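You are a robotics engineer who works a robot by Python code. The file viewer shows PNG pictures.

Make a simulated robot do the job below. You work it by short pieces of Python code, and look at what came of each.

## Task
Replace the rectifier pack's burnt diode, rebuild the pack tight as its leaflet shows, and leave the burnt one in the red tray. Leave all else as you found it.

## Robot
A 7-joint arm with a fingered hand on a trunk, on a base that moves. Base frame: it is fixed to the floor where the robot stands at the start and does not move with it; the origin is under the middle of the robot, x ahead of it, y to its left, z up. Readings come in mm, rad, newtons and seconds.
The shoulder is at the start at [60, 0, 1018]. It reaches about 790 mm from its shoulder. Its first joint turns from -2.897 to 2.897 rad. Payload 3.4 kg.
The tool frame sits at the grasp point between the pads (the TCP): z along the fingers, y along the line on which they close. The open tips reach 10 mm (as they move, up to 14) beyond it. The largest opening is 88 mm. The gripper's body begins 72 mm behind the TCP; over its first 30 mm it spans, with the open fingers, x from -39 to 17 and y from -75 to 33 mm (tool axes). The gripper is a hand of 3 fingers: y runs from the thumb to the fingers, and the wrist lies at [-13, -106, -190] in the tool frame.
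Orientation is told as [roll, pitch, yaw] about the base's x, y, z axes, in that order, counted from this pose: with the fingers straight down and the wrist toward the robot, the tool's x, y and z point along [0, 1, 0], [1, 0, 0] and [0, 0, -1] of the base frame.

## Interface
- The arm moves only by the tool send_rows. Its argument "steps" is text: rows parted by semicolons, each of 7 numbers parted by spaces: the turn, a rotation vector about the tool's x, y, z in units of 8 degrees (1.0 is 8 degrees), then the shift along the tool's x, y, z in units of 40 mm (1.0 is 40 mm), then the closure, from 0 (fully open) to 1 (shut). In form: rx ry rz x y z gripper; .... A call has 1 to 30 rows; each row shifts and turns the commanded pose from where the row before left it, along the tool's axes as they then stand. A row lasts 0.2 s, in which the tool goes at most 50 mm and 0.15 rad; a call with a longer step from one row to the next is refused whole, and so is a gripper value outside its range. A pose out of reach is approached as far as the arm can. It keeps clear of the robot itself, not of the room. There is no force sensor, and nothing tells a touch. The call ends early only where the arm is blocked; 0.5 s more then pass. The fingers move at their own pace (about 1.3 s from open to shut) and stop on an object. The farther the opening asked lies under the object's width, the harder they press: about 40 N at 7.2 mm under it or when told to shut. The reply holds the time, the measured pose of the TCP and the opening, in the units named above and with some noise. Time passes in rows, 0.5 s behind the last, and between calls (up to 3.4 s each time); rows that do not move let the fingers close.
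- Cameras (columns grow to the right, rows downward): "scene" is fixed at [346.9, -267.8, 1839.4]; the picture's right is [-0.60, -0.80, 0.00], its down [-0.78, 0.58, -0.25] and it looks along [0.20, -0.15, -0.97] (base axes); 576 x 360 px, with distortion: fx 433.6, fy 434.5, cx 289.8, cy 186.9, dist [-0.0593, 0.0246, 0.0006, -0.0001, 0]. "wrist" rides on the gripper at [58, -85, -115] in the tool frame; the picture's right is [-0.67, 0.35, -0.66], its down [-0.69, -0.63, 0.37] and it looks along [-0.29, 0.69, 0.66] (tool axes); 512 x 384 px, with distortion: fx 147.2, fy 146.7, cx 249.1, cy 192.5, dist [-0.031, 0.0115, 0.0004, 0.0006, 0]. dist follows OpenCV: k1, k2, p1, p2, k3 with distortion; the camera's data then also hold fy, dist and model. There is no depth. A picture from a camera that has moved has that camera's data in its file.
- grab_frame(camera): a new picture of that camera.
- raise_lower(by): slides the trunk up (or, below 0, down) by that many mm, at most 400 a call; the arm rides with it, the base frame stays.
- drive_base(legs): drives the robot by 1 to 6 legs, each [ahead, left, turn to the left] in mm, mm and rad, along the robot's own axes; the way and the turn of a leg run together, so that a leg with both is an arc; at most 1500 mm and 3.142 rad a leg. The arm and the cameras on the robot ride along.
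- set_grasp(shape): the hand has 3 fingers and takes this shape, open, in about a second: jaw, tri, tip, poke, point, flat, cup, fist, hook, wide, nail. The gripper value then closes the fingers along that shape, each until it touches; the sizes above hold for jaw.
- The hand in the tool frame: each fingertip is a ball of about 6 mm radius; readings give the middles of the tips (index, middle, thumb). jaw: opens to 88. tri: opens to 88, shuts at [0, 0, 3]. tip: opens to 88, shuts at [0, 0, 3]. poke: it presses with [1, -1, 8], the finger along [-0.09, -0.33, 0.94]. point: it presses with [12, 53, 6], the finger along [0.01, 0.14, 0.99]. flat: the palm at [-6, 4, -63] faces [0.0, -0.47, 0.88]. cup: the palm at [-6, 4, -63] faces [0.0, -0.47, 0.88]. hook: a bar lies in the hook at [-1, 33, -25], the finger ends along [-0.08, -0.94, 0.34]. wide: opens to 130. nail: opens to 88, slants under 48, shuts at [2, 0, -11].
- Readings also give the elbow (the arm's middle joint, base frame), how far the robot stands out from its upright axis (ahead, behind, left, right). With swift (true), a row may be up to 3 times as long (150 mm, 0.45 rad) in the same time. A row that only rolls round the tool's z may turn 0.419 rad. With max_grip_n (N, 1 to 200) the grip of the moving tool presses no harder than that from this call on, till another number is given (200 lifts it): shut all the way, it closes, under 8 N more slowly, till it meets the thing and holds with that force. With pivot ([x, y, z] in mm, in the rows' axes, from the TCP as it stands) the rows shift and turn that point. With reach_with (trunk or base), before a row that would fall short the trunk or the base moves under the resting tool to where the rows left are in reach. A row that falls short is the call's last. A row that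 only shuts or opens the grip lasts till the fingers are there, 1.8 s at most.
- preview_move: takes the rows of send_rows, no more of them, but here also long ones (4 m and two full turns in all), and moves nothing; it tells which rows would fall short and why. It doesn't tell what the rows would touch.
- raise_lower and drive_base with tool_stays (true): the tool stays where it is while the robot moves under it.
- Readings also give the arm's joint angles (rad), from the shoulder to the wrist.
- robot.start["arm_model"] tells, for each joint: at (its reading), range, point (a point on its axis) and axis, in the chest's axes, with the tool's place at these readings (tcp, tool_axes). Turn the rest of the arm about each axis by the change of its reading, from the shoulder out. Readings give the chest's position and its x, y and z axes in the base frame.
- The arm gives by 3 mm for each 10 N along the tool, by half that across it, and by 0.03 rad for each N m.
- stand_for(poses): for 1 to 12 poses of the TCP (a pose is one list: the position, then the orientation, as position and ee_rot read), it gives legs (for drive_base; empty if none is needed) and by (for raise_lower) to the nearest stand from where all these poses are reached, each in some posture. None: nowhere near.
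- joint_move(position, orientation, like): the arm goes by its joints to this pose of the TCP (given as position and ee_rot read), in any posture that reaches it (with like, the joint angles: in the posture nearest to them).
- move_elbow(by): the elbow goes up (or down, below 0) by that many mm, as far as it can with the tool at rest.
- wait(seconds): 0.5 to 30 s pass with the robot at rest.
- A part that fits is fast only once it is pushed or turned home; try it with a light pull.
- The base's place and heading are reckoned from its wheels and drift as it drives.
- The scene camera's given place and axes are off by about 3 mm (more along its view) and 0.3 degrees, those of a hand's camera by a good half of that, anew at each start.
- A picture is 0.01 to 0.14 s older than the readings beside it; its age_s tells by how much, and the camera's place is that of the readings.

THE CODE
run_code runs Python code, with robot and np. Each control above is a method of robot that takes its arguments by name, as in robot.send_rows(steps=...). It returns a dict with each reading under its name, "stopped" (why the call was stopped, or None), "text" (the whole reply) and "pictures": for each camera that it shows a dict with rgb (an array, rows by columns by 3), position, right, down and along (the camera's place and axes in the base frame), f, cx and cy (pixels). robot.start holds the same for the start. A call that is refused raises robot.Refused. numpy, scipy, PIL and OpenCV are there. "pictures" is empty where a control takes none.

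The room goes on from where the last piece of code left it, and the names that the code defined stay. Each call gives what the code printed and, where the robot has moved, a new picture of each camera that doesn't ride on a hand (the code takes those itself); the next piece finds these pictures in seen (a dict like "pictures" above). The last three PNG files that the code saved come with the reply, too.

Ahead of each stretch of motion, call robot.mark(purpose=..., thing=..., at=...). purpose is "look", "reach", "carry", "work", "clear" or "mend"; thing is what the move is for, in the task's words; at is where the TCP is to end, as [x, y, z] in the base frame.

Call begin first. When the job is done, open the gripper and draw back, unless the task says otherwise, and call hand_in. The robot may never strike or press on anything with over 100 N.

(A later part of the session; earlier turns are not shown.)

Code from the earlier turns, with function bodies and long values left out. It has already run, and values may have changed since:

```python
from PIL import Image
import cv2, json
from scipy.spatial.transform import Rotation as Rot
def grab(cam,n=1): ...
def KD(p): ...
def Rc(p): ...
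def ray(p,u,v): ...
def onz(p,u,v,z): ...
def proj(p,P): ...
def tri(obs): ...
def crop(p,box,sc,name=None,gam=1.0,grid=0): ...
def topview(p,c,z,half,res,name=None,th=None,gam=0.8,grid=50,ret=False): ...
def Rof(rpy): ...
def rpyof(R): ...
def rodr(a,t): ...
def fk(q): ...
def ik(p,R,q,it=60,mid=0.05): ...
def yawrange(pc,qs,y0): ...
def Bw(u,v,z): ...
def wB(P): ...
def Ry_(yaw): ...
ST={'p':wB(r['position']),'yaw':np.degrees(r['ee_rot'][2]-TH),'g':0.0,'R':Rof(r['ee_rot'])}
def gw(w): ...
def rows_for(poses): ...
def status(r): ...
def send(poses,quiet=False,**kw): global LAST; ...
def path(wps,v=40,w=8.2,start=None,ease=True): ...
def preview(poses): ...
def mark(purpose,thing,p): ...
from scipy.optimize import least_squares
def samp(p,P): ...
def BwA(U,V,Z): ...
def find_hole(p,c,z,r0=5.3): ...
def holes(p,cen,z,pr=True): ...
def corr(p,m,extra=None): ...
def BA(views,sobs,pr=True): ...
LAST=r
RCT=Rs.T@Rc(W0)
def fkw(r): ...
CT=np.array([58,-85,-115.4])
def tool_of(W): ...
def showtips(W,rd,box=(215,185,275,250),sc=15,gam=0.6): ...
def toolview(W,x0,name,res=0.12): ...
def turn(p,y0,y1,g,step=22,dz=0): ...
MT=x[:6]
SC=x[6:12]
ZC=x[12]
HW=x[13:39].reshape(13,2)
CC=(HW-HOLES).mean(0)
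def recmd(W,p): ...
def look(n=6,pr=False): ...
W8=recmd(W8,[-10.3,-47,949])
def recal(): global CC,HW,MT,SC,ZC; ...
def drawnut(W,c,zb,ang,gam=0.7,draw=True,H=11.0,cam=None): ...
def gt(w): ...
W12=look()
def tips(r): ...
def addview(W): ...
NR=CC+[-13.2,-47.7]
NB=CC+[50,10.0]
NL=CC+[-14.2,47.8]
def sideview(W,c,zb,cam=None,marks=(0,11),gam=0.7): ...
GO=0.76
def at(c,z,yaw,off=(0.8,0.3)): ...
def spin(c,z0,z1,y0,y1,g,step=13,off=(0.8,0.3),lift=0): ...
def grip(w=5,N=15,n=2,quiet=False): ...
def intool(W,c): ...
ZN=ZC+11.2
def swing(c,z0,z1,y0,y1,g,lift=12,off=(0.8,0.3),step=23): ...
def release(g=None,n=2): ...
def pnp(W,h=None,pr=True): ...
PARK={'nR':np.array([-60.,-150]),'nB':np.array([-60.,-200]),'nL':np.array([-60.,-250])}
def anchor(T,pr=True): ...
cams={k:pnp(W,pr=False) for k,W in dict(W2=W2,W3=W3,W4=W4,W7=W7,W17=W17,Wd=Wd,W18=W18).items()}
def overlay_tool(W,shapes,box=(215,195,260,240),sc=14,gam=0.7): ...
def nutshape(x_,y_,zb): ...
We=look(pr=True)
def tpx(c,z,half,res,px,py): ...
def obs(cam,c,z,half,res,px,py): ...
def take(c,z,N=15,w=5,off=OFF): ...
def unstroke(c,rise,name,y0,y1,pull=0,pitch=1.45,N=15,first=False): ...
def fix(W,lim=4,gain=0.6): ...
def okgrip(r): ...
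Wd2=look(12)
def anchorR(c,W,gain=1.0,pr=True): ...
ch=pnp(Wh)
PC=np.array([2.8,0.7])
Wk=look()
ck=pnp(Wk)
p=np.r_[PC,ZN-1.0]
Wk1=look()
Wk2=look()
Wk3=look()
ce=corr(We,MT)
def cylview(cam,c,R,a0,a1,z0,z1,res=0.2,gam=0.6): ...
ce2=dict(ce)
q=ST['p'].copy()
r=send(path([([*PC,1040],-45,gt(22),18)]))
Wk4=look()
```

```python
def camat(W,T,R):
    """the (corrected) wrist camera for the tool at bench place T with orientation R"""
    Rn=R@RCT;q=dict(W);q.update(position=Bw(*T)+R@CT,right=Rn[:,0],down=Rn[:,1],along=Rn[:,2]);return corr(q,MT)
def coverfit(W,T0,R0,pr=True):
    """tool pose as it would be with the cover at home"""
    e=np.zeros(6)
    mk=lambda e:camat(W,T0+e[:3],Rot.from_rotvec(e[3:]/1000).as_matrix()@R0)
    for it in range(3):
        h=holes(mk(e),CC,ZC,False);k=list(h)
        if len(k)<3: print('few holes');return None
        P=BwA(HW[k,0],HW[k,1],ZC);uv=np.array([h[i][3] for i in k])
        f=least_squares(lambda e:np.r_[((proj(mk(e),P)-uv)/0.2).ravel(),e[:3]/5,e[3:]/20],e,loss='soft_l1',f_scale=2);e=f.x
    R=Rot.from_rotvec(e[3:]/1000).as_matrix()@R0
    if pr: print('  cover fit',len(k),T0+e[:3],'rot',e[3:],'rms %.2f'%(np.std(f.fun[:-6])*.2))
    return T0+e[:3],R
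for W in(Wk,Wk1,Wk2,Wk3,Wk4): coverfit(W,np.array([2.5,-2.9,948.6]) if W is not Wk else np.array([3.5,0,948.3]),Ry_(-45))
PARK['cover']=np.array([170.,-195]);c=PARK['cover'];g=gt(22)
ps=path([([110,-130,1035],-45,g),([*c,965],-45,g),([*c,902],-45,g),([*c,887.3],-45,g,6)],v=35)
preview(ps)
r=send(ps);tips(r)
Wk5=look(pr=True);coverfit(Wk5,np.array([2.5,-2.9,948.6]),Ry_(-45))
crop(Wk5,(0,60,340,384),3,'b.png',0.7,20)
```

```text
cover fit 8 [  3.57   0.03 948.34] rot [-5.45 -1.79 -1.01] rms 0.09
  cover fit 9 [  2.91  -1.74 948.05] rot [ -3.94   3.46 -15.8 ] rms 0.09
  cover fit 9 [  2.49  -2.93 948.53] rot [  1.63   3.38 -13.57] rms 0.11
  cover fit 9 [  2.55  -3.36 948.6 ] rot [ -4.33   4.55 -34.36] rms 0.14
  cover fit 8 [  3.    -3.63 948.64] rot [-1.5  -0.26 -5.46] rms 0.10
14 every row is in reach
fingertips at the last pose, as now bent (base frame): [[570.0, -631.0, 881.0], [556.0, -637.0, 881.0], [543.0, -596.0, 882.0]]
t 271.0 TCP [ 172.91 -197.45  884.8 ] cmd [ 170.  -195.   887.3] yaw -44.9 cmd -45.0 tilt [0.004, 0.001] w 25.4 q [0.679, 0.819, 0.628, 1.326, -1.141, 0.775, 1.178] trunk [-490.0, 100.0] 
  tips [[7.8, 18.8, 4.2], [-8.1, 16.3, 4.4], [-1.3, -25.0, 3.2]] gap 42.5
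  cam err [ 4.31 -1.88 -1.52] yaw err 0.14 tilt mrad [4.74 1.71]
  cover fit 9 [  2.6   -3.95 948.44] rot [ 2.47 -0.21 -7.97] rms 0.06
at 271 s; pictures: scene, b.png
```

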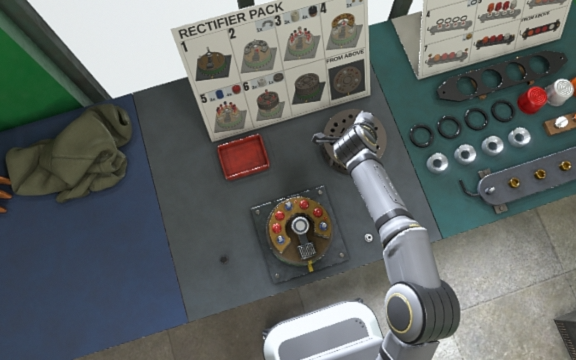

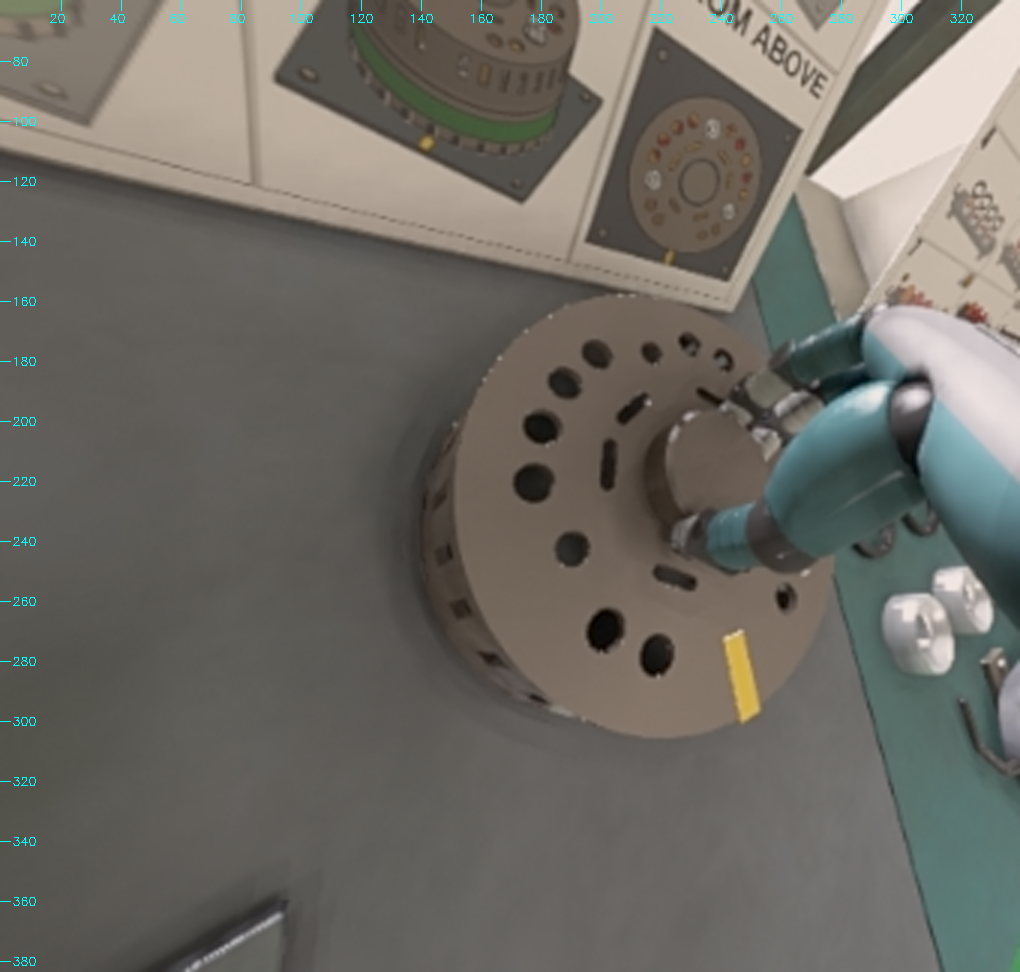

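```python
ims=[]
for W in(Wk4,Wk5):
    T,R=coverfit(W,np.array([2.5,-2.9,948.6]),Ry_(-45));ims.append(cylview(camat(W,T,R),PC,75,70,150,850,945))
Image.fromarray(np.hstack(ims)).save('a.png')
S1=grab('scene',16);c1=corr(S1,SC)
topview(c1,Bw(*PC,0),915,85,0.17,'b.png',grid=10,gam=0.7)
```

```text
cover fit 8 [  3.    -3.63 948.64] rot [-1.5  -0.26 -5.46] rms 0.10
  cover fit 9 [  2.6   -3.95 948.44] rot [ 2.47 -0.21 -7.97] rms 0.06
at 271 s; pictures: a.png, b.png
```

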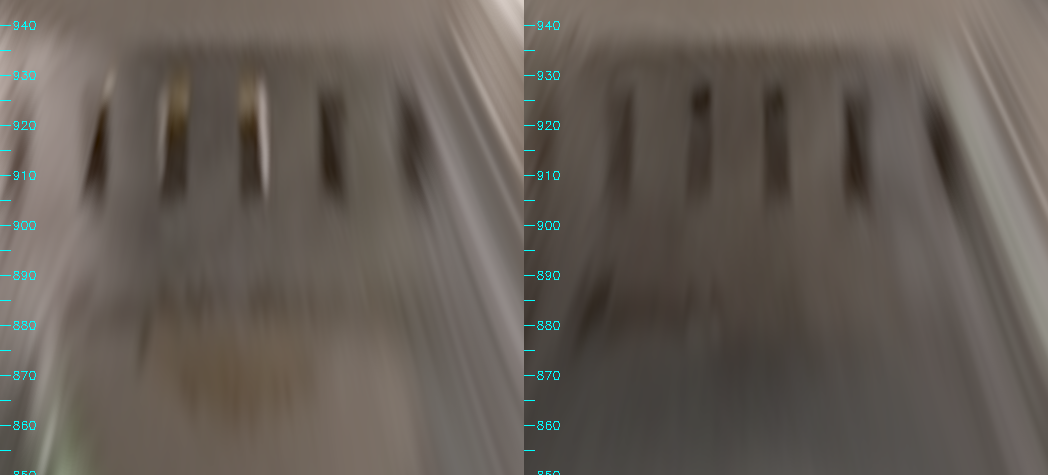

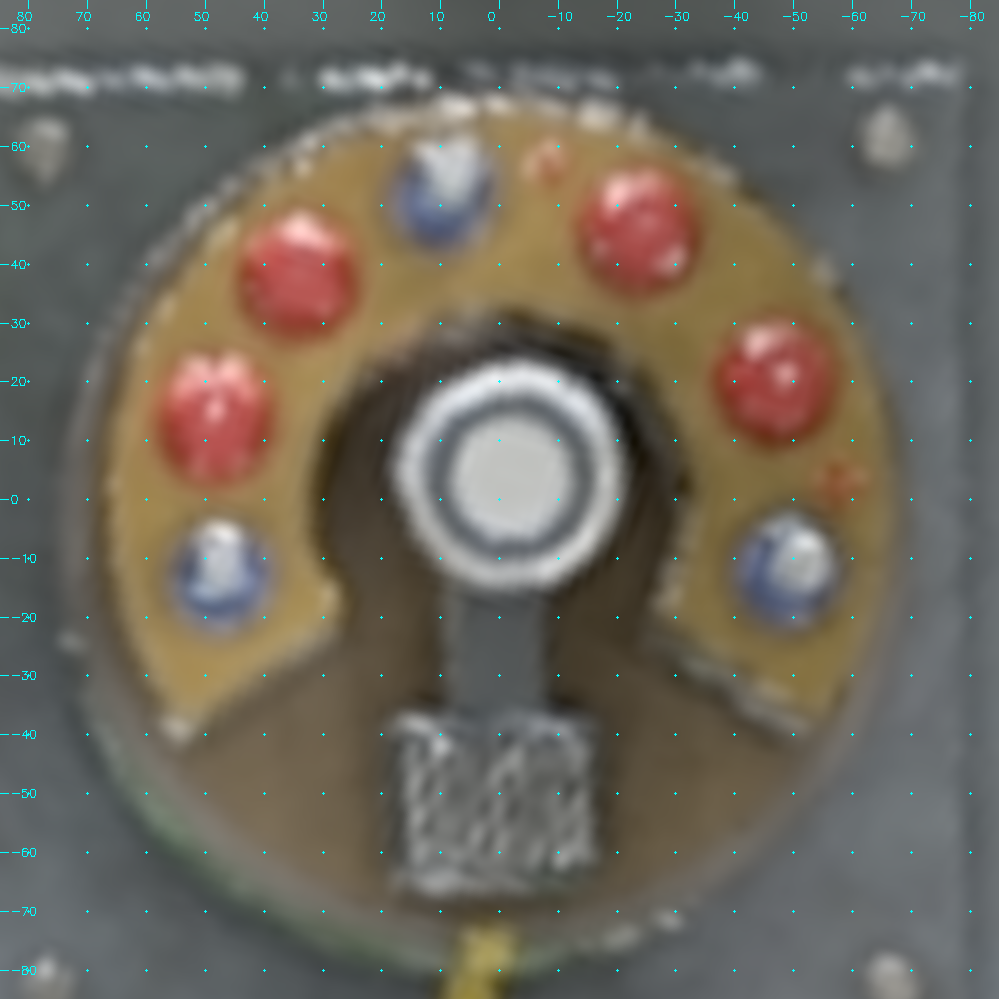

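```python
q=ST['p']-[0,0,3]
r=send([(q,-45,ST['g'])]);Wk6=look(pr=True);coverfit(Wk6,np.array([2.5,-2.9,948.6]),Ry_(-45))
mark('clear','cover',q+[0,0,40])
r=send([(q,-45,gt(54))]*2);tips(r)
Wk7=look(pr=True);coverfit(Wk7,np.array([2.5,-2.9,946.6]),Ry_(-45))
a=np.clip(128+2*(Wk6['rgb']-Wk5['rgb']),0,255).astype(np.uint8);b=np.clip(128+2*(Wk7['rgb']-Wk6['rgb']),0,255).astype(np.uint8)
Image.fromarray(np.hstack([a,b])).save('a.png')
```

```text
t 271.5 TCP [ 172.82 -197.49  884.7 ] cmd [ 170.  -195.   884.3] yaw -44.9 cmd -45.0 tilt [0.006, -0.002] w 25.6 q [0.679, 0.819, 0.627, 1.328, -1.143, 0.77, 1.18] trunk [-490.0, 100.0] 
  cam err [ 2.74 -0.83  1.78] yaw err 0.15 tilt mrad [ 4.83 -3.08]
  cover fit 9 [  2.64  -4.12 948.29] rot [-2.56 -3.71 -6.83] rms 0.06
t 273.9 TCP [ 172.6  -198.09  885.9 ] cmd [ 170.  -195.   884.3] yaw -45.0 cmd -45.0 tilt [0.005, -0.002] w 37.7 q [0.677, 0.82, 0.623, 1.326, -1.145, 0.77, 1.182] trunk [-490.0, 100.0] 
  tips [[7.6, 28.0, 4.3], [-5.9, 26.4, 2.7], [-0.2, -22.8, 1.7]] gap 50.0
  cam err [ 3.78 -2.97  0.98] yaw err 0.01 tilt mrad [ 5.09 -3.21]
few holes
at 274 s; pictures: scene, a.png
```

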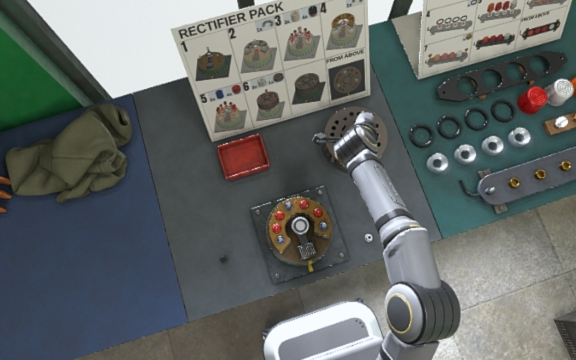

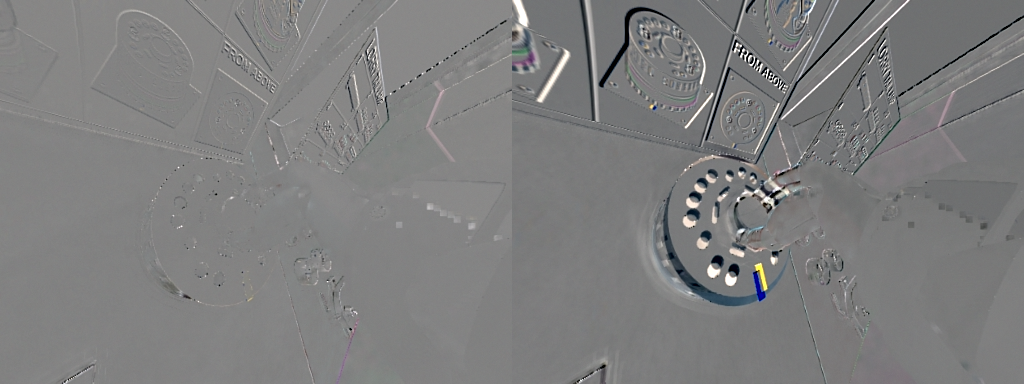

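```python
r=robot.wait(seconds=0.5);status(r);tips(r)
Wk8=look(pr=True)
Image.fromarray(np.hstack([crop(W,(195,170,285,265),5,None,0.7,10) for W in(Wk6,Wk7,Wk8)])).save('a.png')
```

```text
t 274.4 TCP [ 172.73 -197.83  885.9 ] cmd [ 170.  -195.   884.3] yaw -45.0 cmd -45.0 tilt [0.006, -0.002] w 40.0 q [0.679, 0.82, 0.625, 1.326, -1.145, 0.77, 1.18] trunk [-490.0, 100.0] 
  tips [[7.6, 28.0, 4.3], [-5.9, 26.4, 2.7], [0.3, -24.6, 2.5]] gap 51.8
  cam err [ 4.   -2.77  0.94] yaw err 0.06 tilt mrad [ 5.81 -3.24]
at 274 s; pictures: scene, a.png
```

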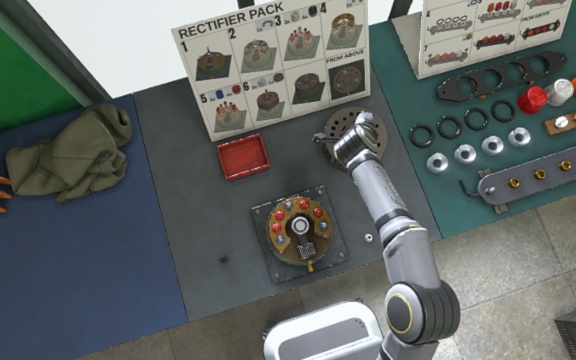

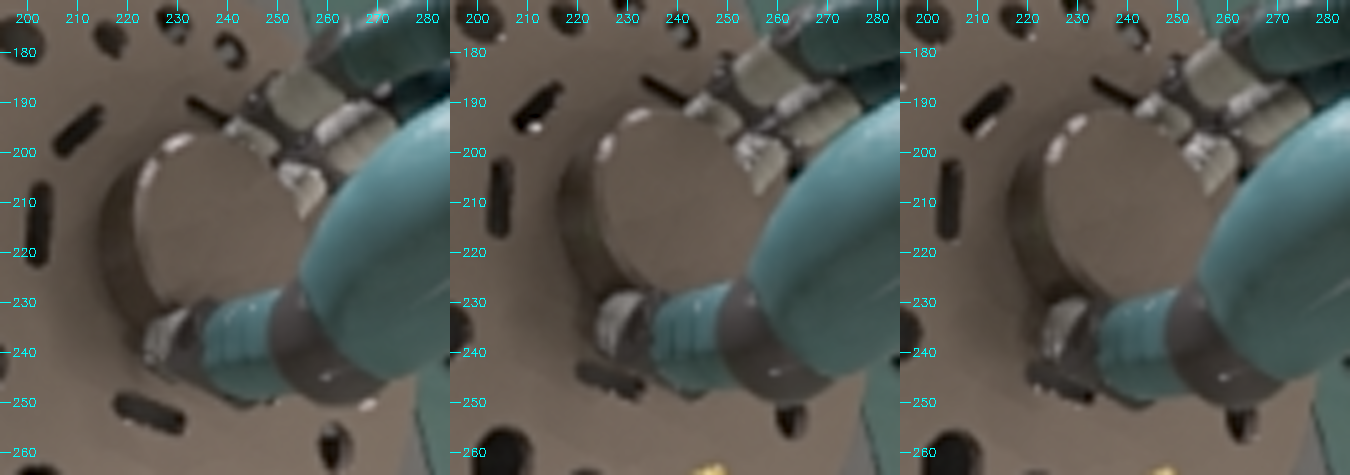

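```python
q=ST['p']+[0,0,2.5]
r=send([(q,-45,gt(54)),(q,-45,gt(64)),(q,-45,gt(64))]);tips(r)
Wk9=look(pr=True)
Image.fromarray(np.hstack([crop(W,(195,170,285,265),5,None,0.7,10) for W in(Wk8,Wk9)])).save('a.png')
```

```text
t 276.3 TCP [ 172.36 -196.48  885.2 ] cmd [ 170.  -195.   886.8] yaw -44.9 cmd -45.0 tilt [0.005, 0.0] w 67.9 q [0.681, 0.817, 0.625, 1.33, -1.141, 0.77, 1.178] trunk [-490.0, 100.0] 
  tips [[6.9, 40.8, 3.7], [-7.9, 41.0, 2.6], [0.4, -40.3, 1.9]] gap 81.2
  cam err [ 2.81 -1.89 -1.93] yaw err 0.16 tilt mrad [3.54 0.27]
at 276 s; pictures: scene, a.png
```

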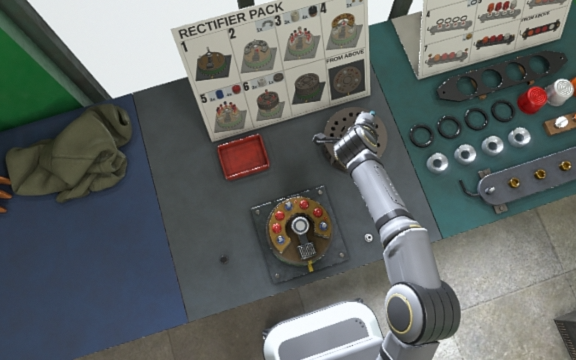

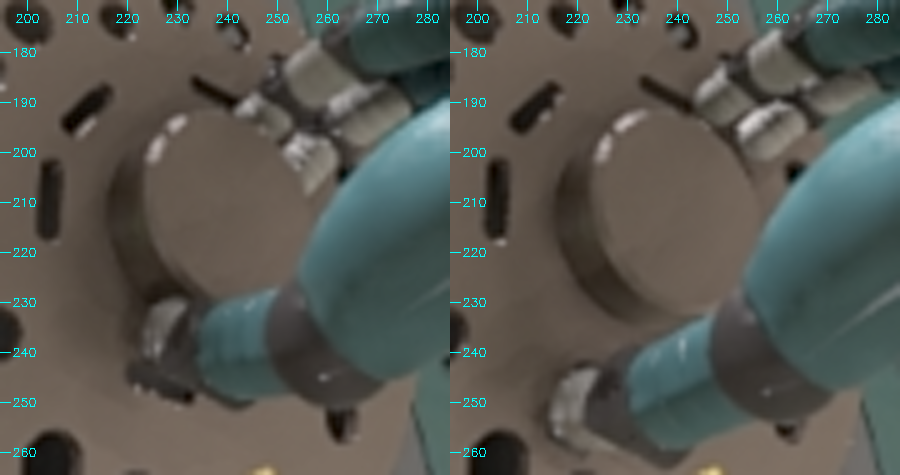

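```python
ZR=0.45
def est(W,r=None):
    """TCP from the two noisy sources"""
    r=r or LAST;return (wB(r['position'])+W['cmd']+W['err'])/2+[0,0,ZR]
q=ST['p'].copy()
mark('reach','right blue spacer',[*NR,934])
ps=path([(q+[0,0,22],-45,gt(64),12),([130,-160,975],-25,0.45),([40,-90,985],20,0.6)],v=40)
r=send(ps);W30=look(8,True);W30['est']=est(W30)
crop(W30,(0,0,512,384),2,'a.png',0.7,50)
r=send(path([([*NR,975],60,0.68)],v=30));W31=look(8,True);W31['est']=est(W31);tips(r)
crop(W31,(130,100,330,300),5,'b.png',0.7,10)
crop(W30,(60,80,260,280),5,'c.png',0.7,10)
```

```text
t 279.6 TCP [ 42.94 -92.62 982.5 ] cmd [ 40. -90. 985.] yaw 20.2 cmd 20.0 tilt [0.002, 0.003] w 34.2 q [1.637, 0.744, 1.623, 1.888, -0.621, 0.738, -0.227] trunk [-490.0, 100.0] 
  cam err [ 2.93 -1.51 -1.79] yaw err 0.23 tilt mrad [4.12 0.57]
t 281.2 TCP [ -8.45 -49.04 973.5 ] cmd [-11.19 -47.04 975.  ] yaw 60.2 cmd 60.0 tilt [-0.002, -0.005] w 29.1 q [1.588, 1.065, 1.744, 1.894, -0.583, 1.077, -0.817] trunk [-490.0, 100.0] 
  cam err [ 2.66 -1.95 -2.16] yaw err 0.38 tilt mrad [-2.76 -4.42]
  tips [[7.1, 19.4, 4.7], [-6.5, 19.6, 2.8], [0.3, -20.3, 2.1]] gap 39.8
at 281 s; pictures: scene, a.png, b.png, c.png
```

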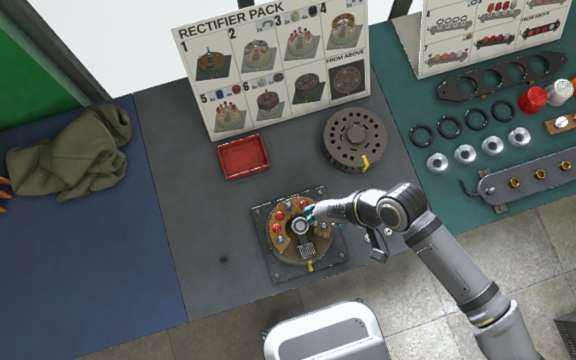

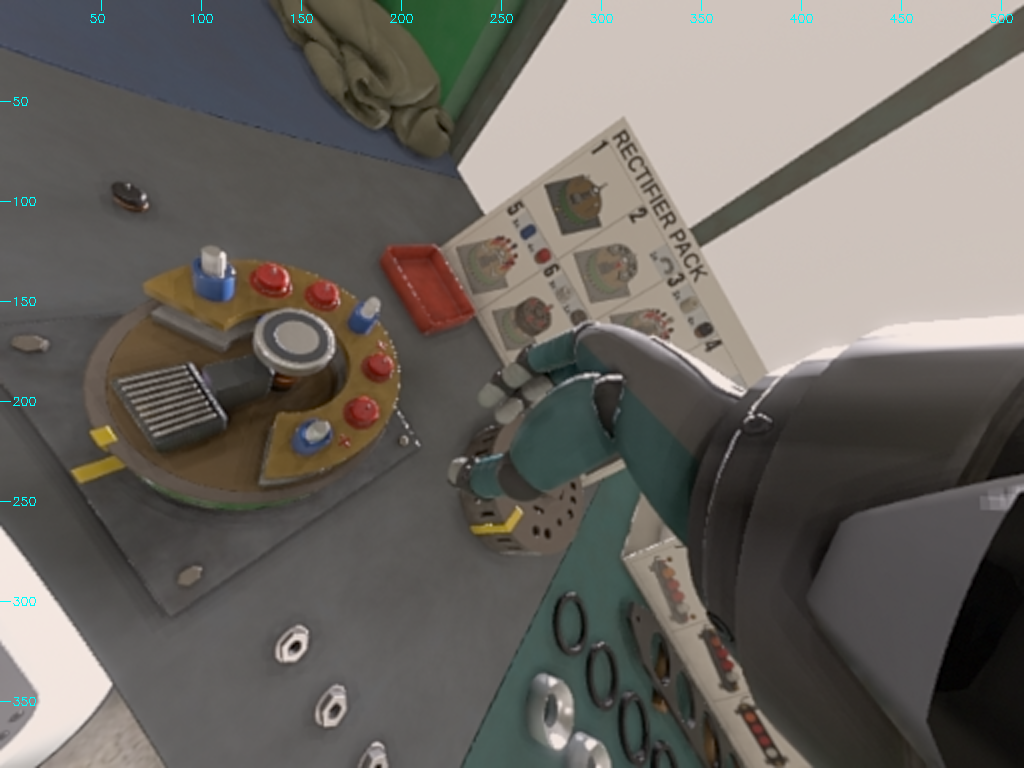

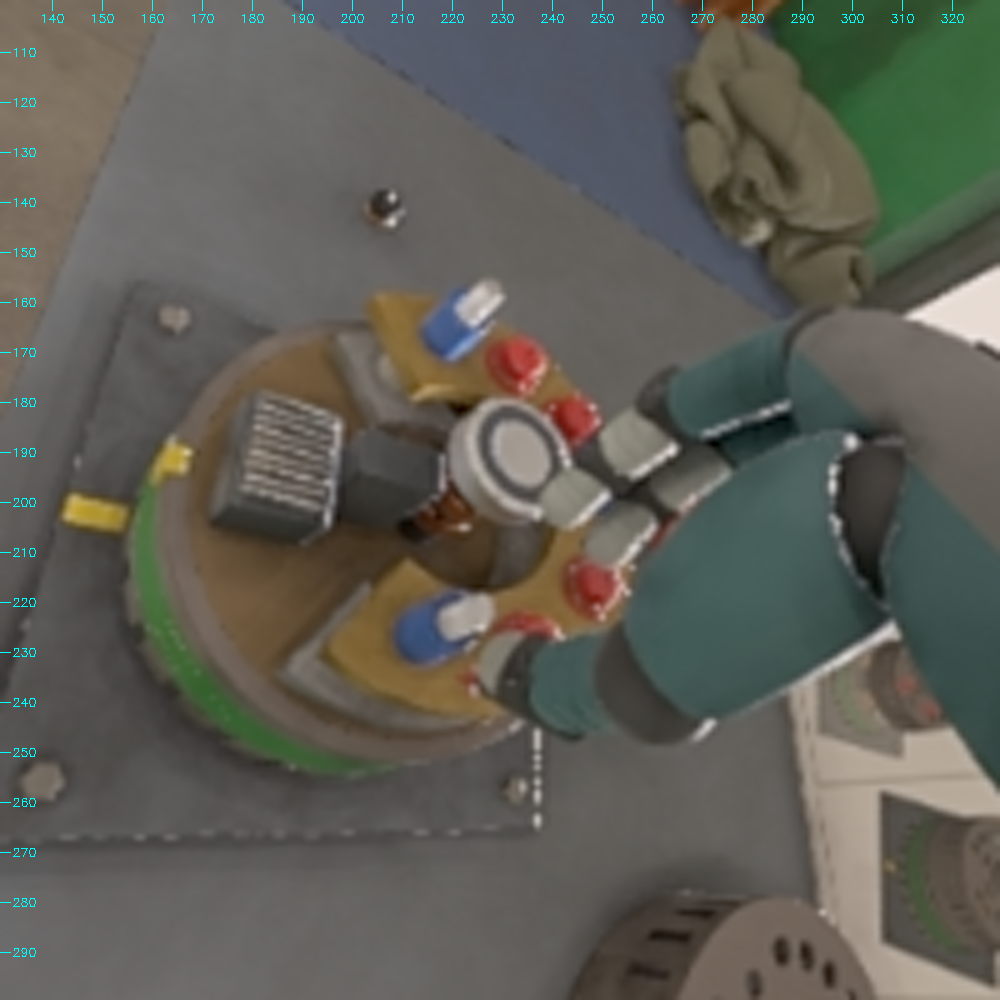

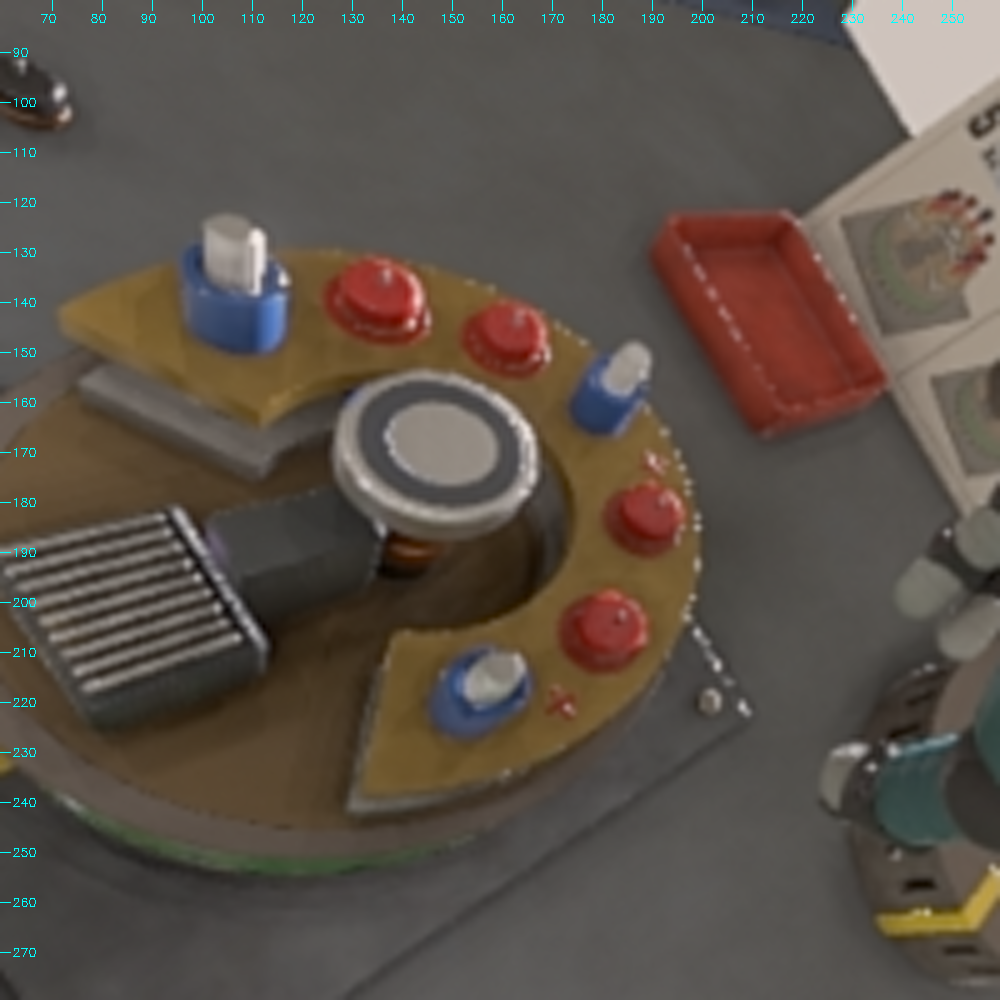

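```python
def ringfit(cam,c,z,r0,pol,win=2.0,chan=None,arc=(0,360),n=48,minstep=12,fixr=False,iters=3):
    """circle at height z; pol=+1: brighter outside"""
    c=np.array(c,float);r=r0
    for it in range(iters):
        an=np.radians(np.linspace(arc[0],arc[1],n,endpoint=False));rr=np.arange(r-win-1,r+win+1.01,0.1)
        U=c[0]+np.cos(an)[:,None]*rr;Vv=c[1]+np.sin(an)[:,None]*rr
        col,uv=samp(cam,BwA(U,Vv,z));L=col.mean(-1) if chan is None else col@np.array(chan,float)
        G=pol*(L[:,20:]-L[:,:-20]);j=G.argmax(1);gm=G.max(1);ok=(gm>minstep)&(j>0)&(j<G.shape[1]-1)
        if ok.sum()<n*0.35: return None
        k=np.where(ok)[0];pts=np.stack([U[k,j[k]+10],Vv[k,j[k]+10]],1)
        if fixr:
            f=least_squares(lambda x:np.linalg.norm(pts-x[:2],axis=1)-r0,c,loss='cauchy',f_scale=0.25);c=f.x
        else:
            f=least_squares(lambda x:np.linalg.norm(pts-x[:2],axis=1)-x[2],[*c,r],loss='cauchy',f_scale=0.25);c=f.x[:2];r=f.x[2]
        win=max(1.2,win*0.7)
    return c,r,np.median(np.abs(f.fun)),int(ok.sum())
def camest(W,T=None):
    Pt,Rt=tool_of(W);return camat(W,W['est'] if T is None else T,Rt)
ca,cb=camest(W30),camest(W31)
Image.fromarray(np.hstack([topview(c_,Bw(*PC,0),931,75,0.22,grid=10,gam=0.7) for c_ in(ca,cb)])).save('a.png')
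for c_ in(ca,cb,c1):
    for z in(928,932):
        print(z,ringfit(c_,PC+[2,-2],z,10.5,-1,2.5),ringfit(c_,PC+[2,-2],z,15,1,2.5))
print(wB(ca['position']),wB(cb['position']),W30['est'],W31['est'])
```

```text
928 (array([5.35, 0.64]), np.float64(12.869278856177663), np.float64(0.20390827579019266), 17) None
932 None None
928 None None
932 (array([ 6.9 , -1.29]), np.float64(12.094444463868685), np.float64(0.15777240732012388), 17) None
928 (array([ 4.4 , -0.42]), np.float64(10.038600366304374), np.float64(0.07215180829989798), 48) (array([ 4.61, -0.41]), np.float64(14.33306046733887), np.float64(0.18548399621924272), 48)
932 (array([ 3.77, -0.13]), np.float64(9.995685303435806), np.float64(0.07565672931726919), 48) (array([ 3.98, -0.13]), np.float64(14.272627939368444), np.float64(0.17524918551813684), 48)
[ -59.38  -69.91 1098.89] [-101.95  -98.15 1088.37] [ 42.93 -92.06 983.31] [ -8.49 -49.01 973.62]
at 281 s; pictures: a.png
```

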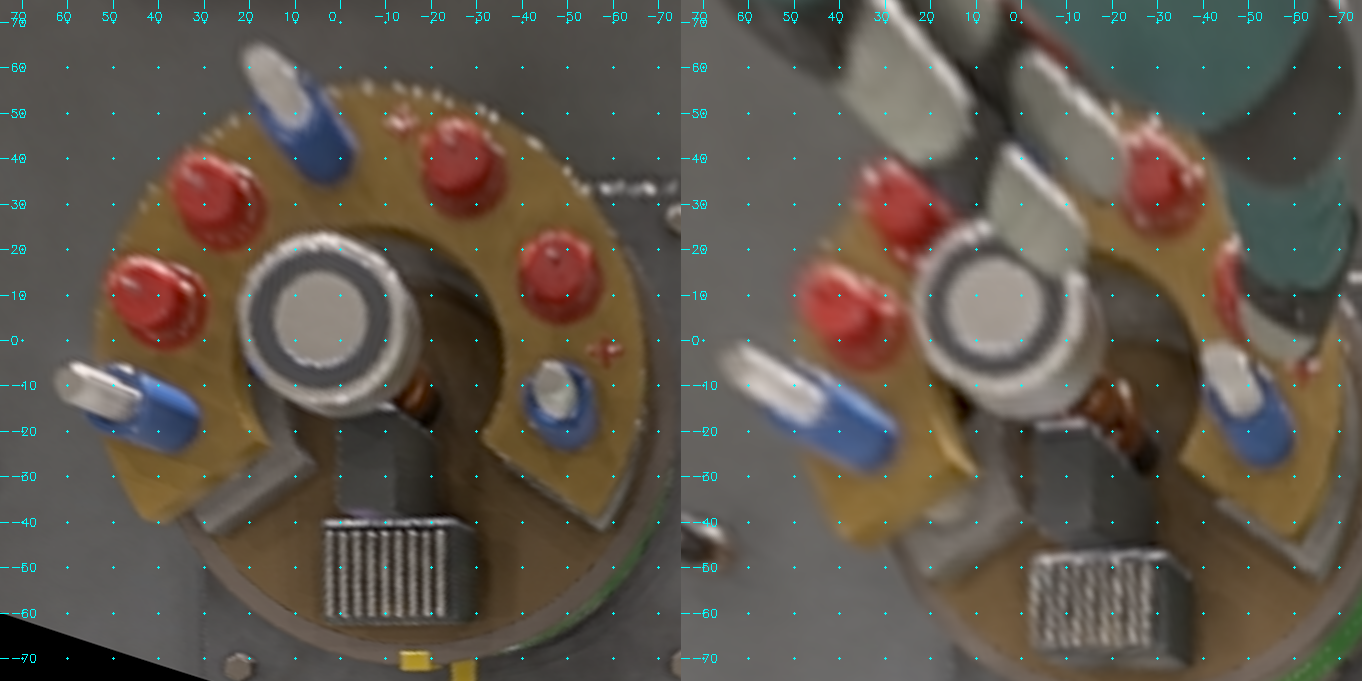

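```python
def screw(cam,c,z=830.4,half=9):
    a=topview(cam,Bw(c[0],c[1],0),z,half,0.15,ret=True)
    if a.min()<=0: return None
    s_=(a[...,0]-a[...,2])/(a.mean(-1)+10);bg=np.median(np.r_[s_[:6].ravel(),s_[-6:].ravel(),s_[:,:6].ravel(),s_[:,-6:].ravel()])
    s_=s_-bg;pk=np.percentile(s_,92)
    if pk<0.05: return None
    m=(s_>pk*0.5).astype(np.uint8);nl,lab,st,cen=cv2.connectedComponentsWithStats(m)
    k=1+st[1:,4].argmax();cn=cv2.convexHull(np.argwhere(lab==k)[:,::-1].astype(np.int32));M=cv2.moments(cn)
    ar=M['m00']*0.0225
    if not 40<ar<100: return None
    return tpx(c,z,half,0.15,M['m10']/M['m00'],M['m01']/M['m00'])[:2],ar
SCR={'FR':np.array([-75,-78.]),'BR':np.array([81.7,-77.2]),'FL':np.array([-76,79.]),'BL':np.array([81,80.])}
cams.update(W8=pnp(W8,pr=False),Wk=ck,Wh=ch,Wd2=pnp(Wd2,pr=False),W12=pnp(W12,pr=False))
for n_,c in SCR.items():
    ob=[]
    for k,cam in cams.items():
        s_=screw(cam,c)
        if s_: ob.append((cam,*proj(cam,Bw(*s_[0],830.4))));print(n_,k,s_[0],round(s_[1]))
    if len(ob)>1: X,e=tri(ob);print('  ->',wB(X))
for c_ in(ca,cb,c1):
    print(ringfit(c_,PC,940,10,-1,2.5),ringfit(c_,PC,940,14.3,1,2.5),{k:screw(c_,c) for k,c in SCR.items()})
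```

```text
FR Wk [-80.14 -81.62] 81
FR Wd2 [-75.23 -77.78] 77
  -> [-76.49 -77.43 835.44]
BR W17 [ 81.4  -76.92] 93
BR Wd [ 81.08 -76.61] 93
BR W18 [ 81.56 -76.77] 91
BR Wd2 [ 79.89 -76.47] 82
  -> [ 81.27 -76.59 828.52]
FL W7 [-76.08  78.06] 80
FL W8 [-75.98  78.28] 73
FL Wk [-76.54  79.01] 72
FL Wh [-76.41  79.02] 77
  -> [-76.39  78.65 829.27]
BL W4 [79.72 79.42] 84
BL W7 [84.54 85.15] 82
BL Wk [79.33 80.21] 86
BL Wh [79.18 80.45] 88
  -> [ 75.05  80.65 842.2 ]
(array([3.69, 1.07]), np.float64(9.828277793656547), np.float64(0.14550217489876527), 48) (array([3.85, 0.88]), np.float64(14.893185292626125), np.float64(0.16272892116148974), 48) {'FR': (array([-74.61, -78.01]), 85.10625), 'BR': (array([ 80.31, -76.5 ]), 84.015), 'FL': None, 'BL': None}
(array([3.61, 0.6 ]), np.float64(9.954658761380845), np.float64(0.12584738928064798), 48) (array([3.73, 0.3 ]), np.float64(14.560995282718762), np.float64(0.1447278006409718), 41) {'FR': None, 'BR': None, 'FL': None, 'BL': None}
(array([2.52, 0.47]), np.float64(9.896560486496638), np.float64(0.08897889319034036), 48) (array([2.75, 0.49]), np.float64(14.153811312102402), np.float64(0.16187432854379313), 48) {'FR': None, 'BR': None, 'FL': (array([-75.82,  77.96]), 94.44375), 'BL': None}
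at 281 s; pictures: none, as the robot has not moved
```

```python
ZBR=940.
def loc(W,pr=True,T0=None):
    T=np.array(W['est'] if T0 is None else T0,float)
    for it in range(2):
        cam=camest(W,T);rs=[x for x in(ringfit(cam,PC,ZBR,9.9,-1,2.5),ringfit(cam,PC,ZBR,14.5,1,2.5)) if x and x[2]<0.3]
        if not rs:
            print('no ring');break
        wts=np.array([x[3]**2 for x in rs],float);cc=np.average([x[0] for x in rs],0,wts);T[:2]-=cc-PC
    cam=camest(W,T);cam['true']=T
    if pr: print('  loc',T,'vs cmd',T-W['cmd'],'vs est',T-W['est'],[(round(x[1],2),x[3]) for x in rs])
    return cam
ca,cb=loc(W30),loc(W31)
def sv(cam,c,zb,gam=0.7): return sideview(cam,c,zb,cam=cam,gam=gam)
Image.fromarray(np.vstack([np.hstack([sv(c_,n_,920) for n_ in(NR,NB,NL)]) for c_ in(ca,cb)])).save('a.png')
for nm,a_,b_ in(('R in',(138,206),(211.2,211.6)),('R out',(130,238.6),(195.6,229.6)),('L in',(112.2,161.6),(213.2,177.6)),('L out',(71.6,142.6),(204,159))):
    X,e=tri([(ca,*a_),(cb,*b_)]);print(nm,wB(X),e)
Image.fromarray(np.hstack([topview(c_,Bw(*PC,0),917,75,0.3,grid=10,gam=0.7) for c_ in(ca,cb,c1)])).save('b.png')
```

```text
loc [ 41.96 -92.33 983.31] vs cmd [ 1.96 -2.33 -1.69] vs est [-0.97 -0.26  0.  ] [(np.float64(9.82), 48), (np.float64(14.89), 48)]
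  loc [ -9.35 -48.78 973.62] vs cmd [ 1.84 -1.74 -1.38] vs est [-0.86  0.24  0.  ] [(np.float64(9.96), 48), (np.float64(14.54), 41)]
R in [-16.05 -27.09 914.46] [array([0.62, 0.31]), array([-0.18, -0.44])]
R out [-36.33 -54.93 919.32] [array([1.09, 0.45]), array([-0.32, -0.79])]
L in [-13.28  33.   905.39] [array([-0., -0.]), array([0., 0.])]
L out [-34.93  55.63 911.57] [array([0.12, 0.07]), array([-0.01, -0.06])]
at 281 s; pictures: a.png, b.png
```

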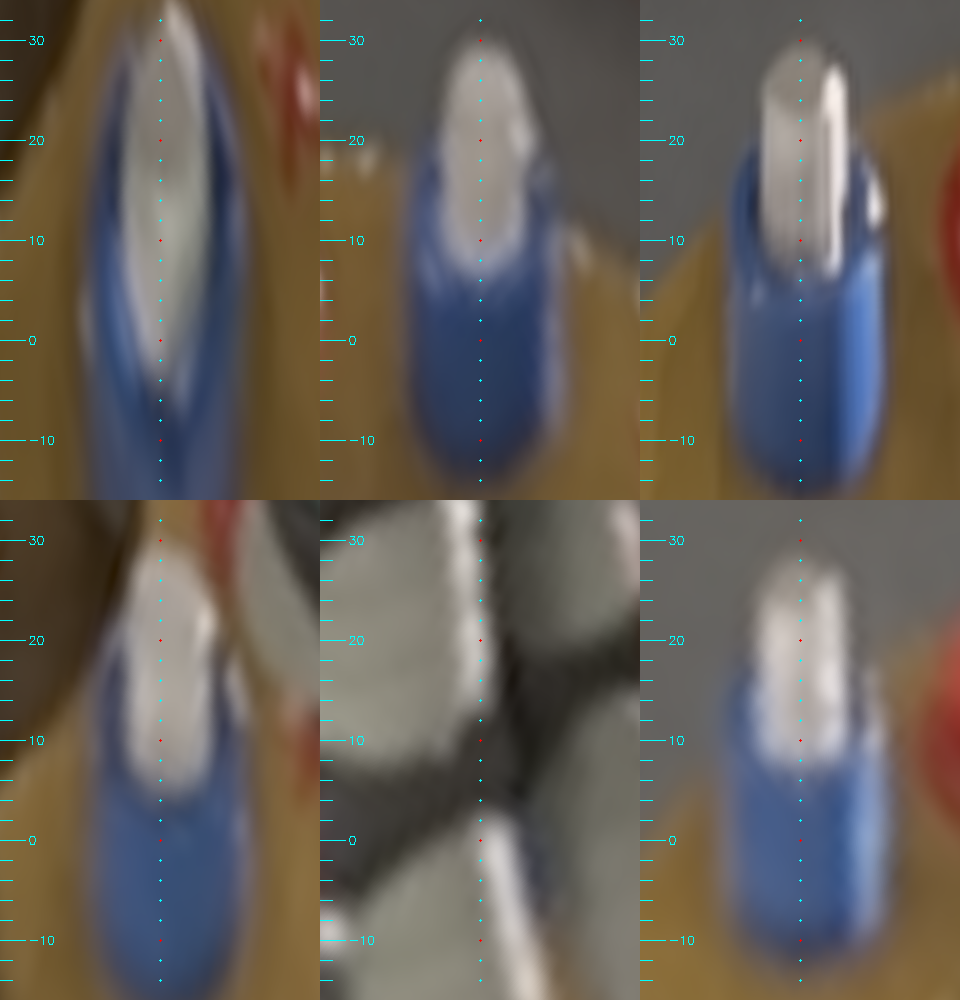

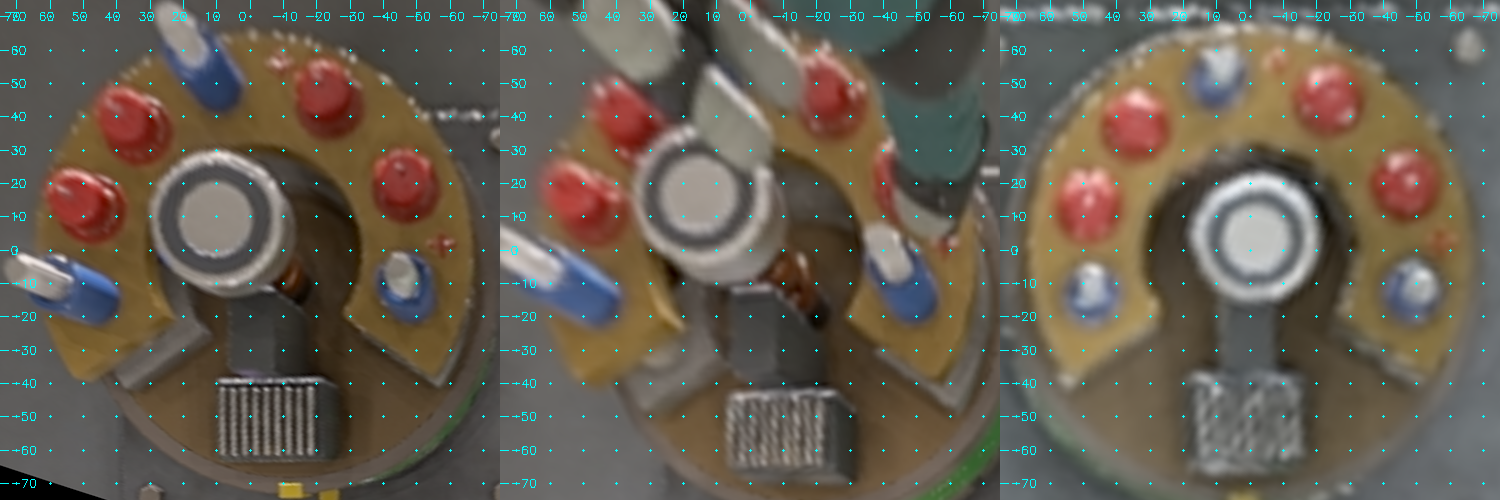

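```python
def anchor2(cam,gain=1.0,dz=0):
    d=cam['true']-ST['p'];ST['p']=ST['p']+gain*d+[0,0,dz]
def look2(n=6):
    W=look(n);W['est']=est(W);return W
anchor2(cb)
OFS=(0.5,0.3);ZS=932.5
r=send(path([(at(NR,960,35,OFS),35,GO,20),(at(NR,ZS,35,OFS),35,GO,9)]),quiet=True);tips(r)
Wa=look2();c_=loc(Wa);anchor2(c_,0.6)
mark('carry','right blue spacer',[10,-150,836])
take(NR,ZS,N=10,w=4,off=OFS)
Wb=look2();c2_=loc(Wb)
q=ST['p'].copy()
r=send([(q+[0,0,d],35,ST['g']) for d in(3,9,17,26,35,42)]);tips(r)
Wc=look2();c3_=loc(Wc)
Image.fromarray(np.hstack([crop(W,(200,185,270,255),6,None,0.7,10) for W in(Wa,Wb,Wc)])).save('a.png')
```

```text
tips [[7.4, 17.4, 3.1], [-7.0, 17.4, 3.3], [0.2, -16.9, 2.1]] gap 34.3
  loc [-11.56 -46.72 932.41] vs cmd [-0.41  0.9  -0.09] vs est [-0.84 -0.34  0.  ] [(np.float64(9.93), 48), (np.float64(14.49), 48)]
  tips [[7.2, 10.0, 2.8], [-7.4, 9.6, 2.9], [0.4, -10.8, 2.1]] gap 20.6
  loc [-11.87 -48.28 932.29] vs cmd [-0.72 -0.66 -0.21] vs est [-0.54  0.23  0.  ] [(np.float64(10.01), 48), (np.float64(14.5), 48)]
t 286.4 TCP [ -9.66 -47.98 973.  ] cmd [-11.15 -47.62 974.5 ] yaw 35.0 cmd 35.0 tilt [0.002, -0.002] w 10.6 q [1.789, 0.852, 1.806, 2.086, -0.593, 0.785, -0.4] trunk [-490.0, 100.0] 
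  tips [[8.0, 9.6, 2.7], [-7.4, 9.6, 2.9], [0.4, -10.8, 2.1]] gap 20.4
  loc [-10.92 -47.87 974.22] vs cmd [ 0.23 -0.24 -0.28] vs est [-0.64 -0.    0.  ] [(np.float64(9.96), 48), (np.float64(14.56), 48)]
at 286 s; pictures: scene, a.png
```

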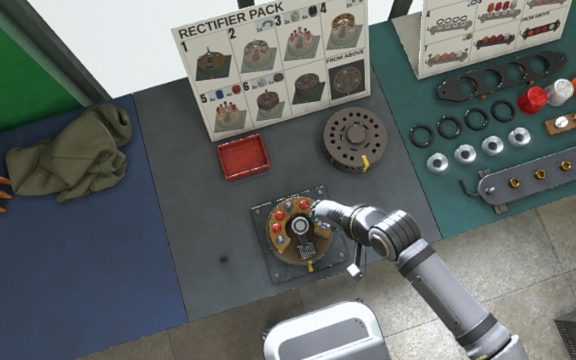

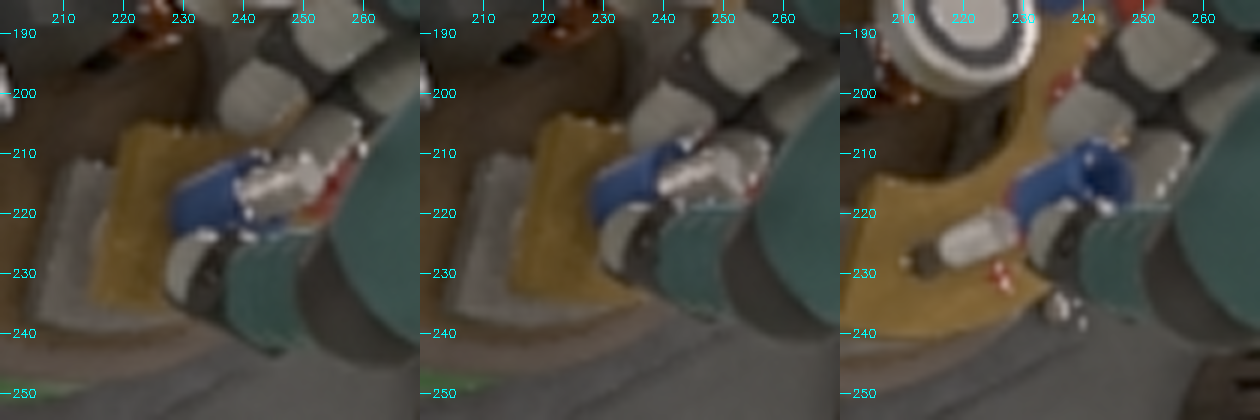

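```python
anchor2(c3_,1.0,0.5)
PARK.update(sR=np.array([10.,-150]),sB=np.array([10.,-200]),sL=np.array([10.,-250]))
def setdown(c,z,yaw,via,off=OFS,v=38):
    g=ST['g'];ps=path(via+[(at(c,z+75,yaw,off),yaw,g),(at(c,z+14,yaw,off),yaw,g),(at(c,z,yaw,off),yaw,g,6)],v=v)
    r=send(ps);tips(r);W=look2();print('  est',W['est'],'vs cmd',W['est']-W['cmd']);return W
g=ST['g']
Wa=setdown(PARK['sR'],835.3,35,[([0,-110,972],35,g)])
def cyl(x_,y_,z0,z1,r_): return [(x_,y_,z0,r_,(0,255,0)),(x_,y_,z1,r_,(255,0,0))]
Image.fromarray(np.hstack([overlay_tool(W,cyl(0.5,0.8,16,-2,8),gam=0.55) for W in(Wc,Wa)])).save('a.png')
```

```text
t 288.4 TCP [  12.13 -150.91  836.6 ] cmd [  10.04 -150.58  835.3 ] yaw 35.0 cmd 35.0 tilt [0.002, -0.002] w 8.0 q [1.642, 1.134, 1.342, 1.927, -0.794, 0.668, -0.691] trunk [-490.0, 100.0] 
  tips [[8.0, 9.6, 2.7], [-7.5, 7.3, 3.9], [-1.4, -9.9, 2.3]] gap 18.4
  est [  11.47 -150.48  836.12] vs cmd [1.43 0.1  0.82]
at 288 s; pictures: scene, a.png
```

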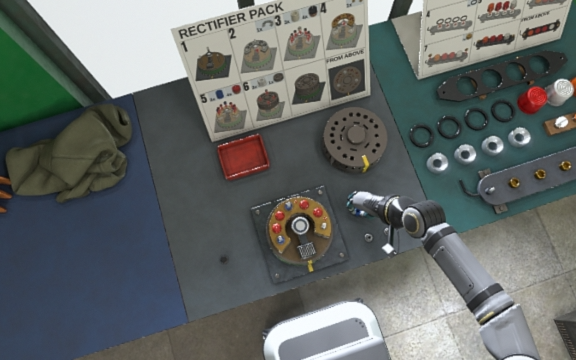

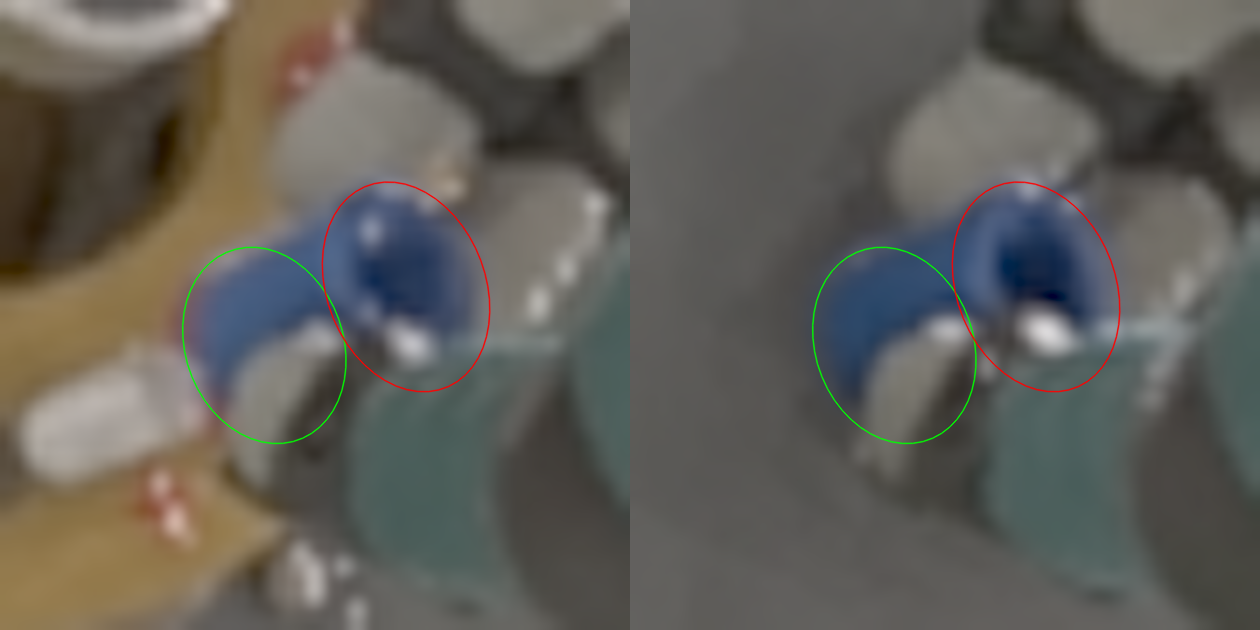

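```python
def letgo(name,g=0.72,up=26):
    y=ST['yaw'];mark('clear',name,ST['p']+[0,0,up]);release(g);p=ST['p'].copy()
    r=send([(p+[0,0,up*0.25],y,g),(p+[0,0,up*0.65],y,g),(p+[0,0,up],y,g)],quiet=True);tips(r);return look2()
def getspacer(c,yaw,name,via,park):
    mark('reach',name,at(c,ZS,yaw,OFS))
    r=send(path(via+[(at(c,968,yaw,OFS),yaw,GO)],v=38),quiet=True)
    W0_=look2();anchor2(loc(W0_),0.8)
    r=send(path([(at(c,ZS,yaw,OFS),yaw,GO,10)]),quiet=True)
    Wa=look2();anchor2(loc(Wa),0.6)
    mark('carry',name,[*park,836])
    take(c,ZS,N=10,w=4,off=OFS)
    q=ST['p'].copy()
    r=send([(q+[0,0,d],yaw,ST['g']) for d in(3,9,17,26,35,42)]);tips(r)
    Wc=look2();anchor2(loc(Wc),1.0,0.5)
    return W0_,Wa,Wc
WsR=letgo('right blue spacer')
W0_,Wa,Wc=getspacer(NB,14,'back blue spacer',[([15,-135,940],30,0.72),([35,-60,975],20,0.74)],PARK['sB'])
WB_open=W0_
Image.fromarray(np.hstack([crop(W,(200,185,270,255),6,None,0.7,10) for W in(WsR,Wa,Wc)])).save('a.png')
```

```text
tips [[7.6, 18.1, 2.9], [-7.5, 17.9, 2.5], [-0.2, -19.6, 1.9]] gap 37.6
  loc [ 52.    11.74 968.02] vs cmd [0.16 1.63 0.02] vs est [-0.58  0.33  0.  ] [(np.float64(9.74), 48), (np.float64(14.77), 47)]
  loc [ 52.1   10.88 932.1 ] vs cmd [ 0.26  0.78 -0.4 ] vs est [-0.11  1.    0.  ] [(np.float64(9.77), 48), (np.float64(14.92), 47)]
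  tips [[7.5, 8.4, 3.1], [-6.9, 8.1, 2.8], [-0.2, -10.6, 2.4]] gap 18.9
t 297.5 TCP [ 52.4    7.18 974.  ] cmd [ 51.84  10.1  974.5 ] yaw 14.1 cmd 14.0 tilt [0.005, -0.002] w 9.3 q [1.457, 0.449, 1.573, 2.002, -0.564, 0.541, 0.127] trunk [-490.0, 100.0] 
  tips [[7.5, 8.4, 3.1], [-6.9, 8.1, 2.8], [-0.2, -10.6, 2.4]] gap 18.9
  loc [ 51.18   9.77 974.62] vs cmd [-0.66 -0.33  0.12] vs est [-1.48  2.13  0.  ] [(np.float64(9.83), 48), (np.float64(14.85), 48)]
at 297 s; pictures: scene, a.png
```

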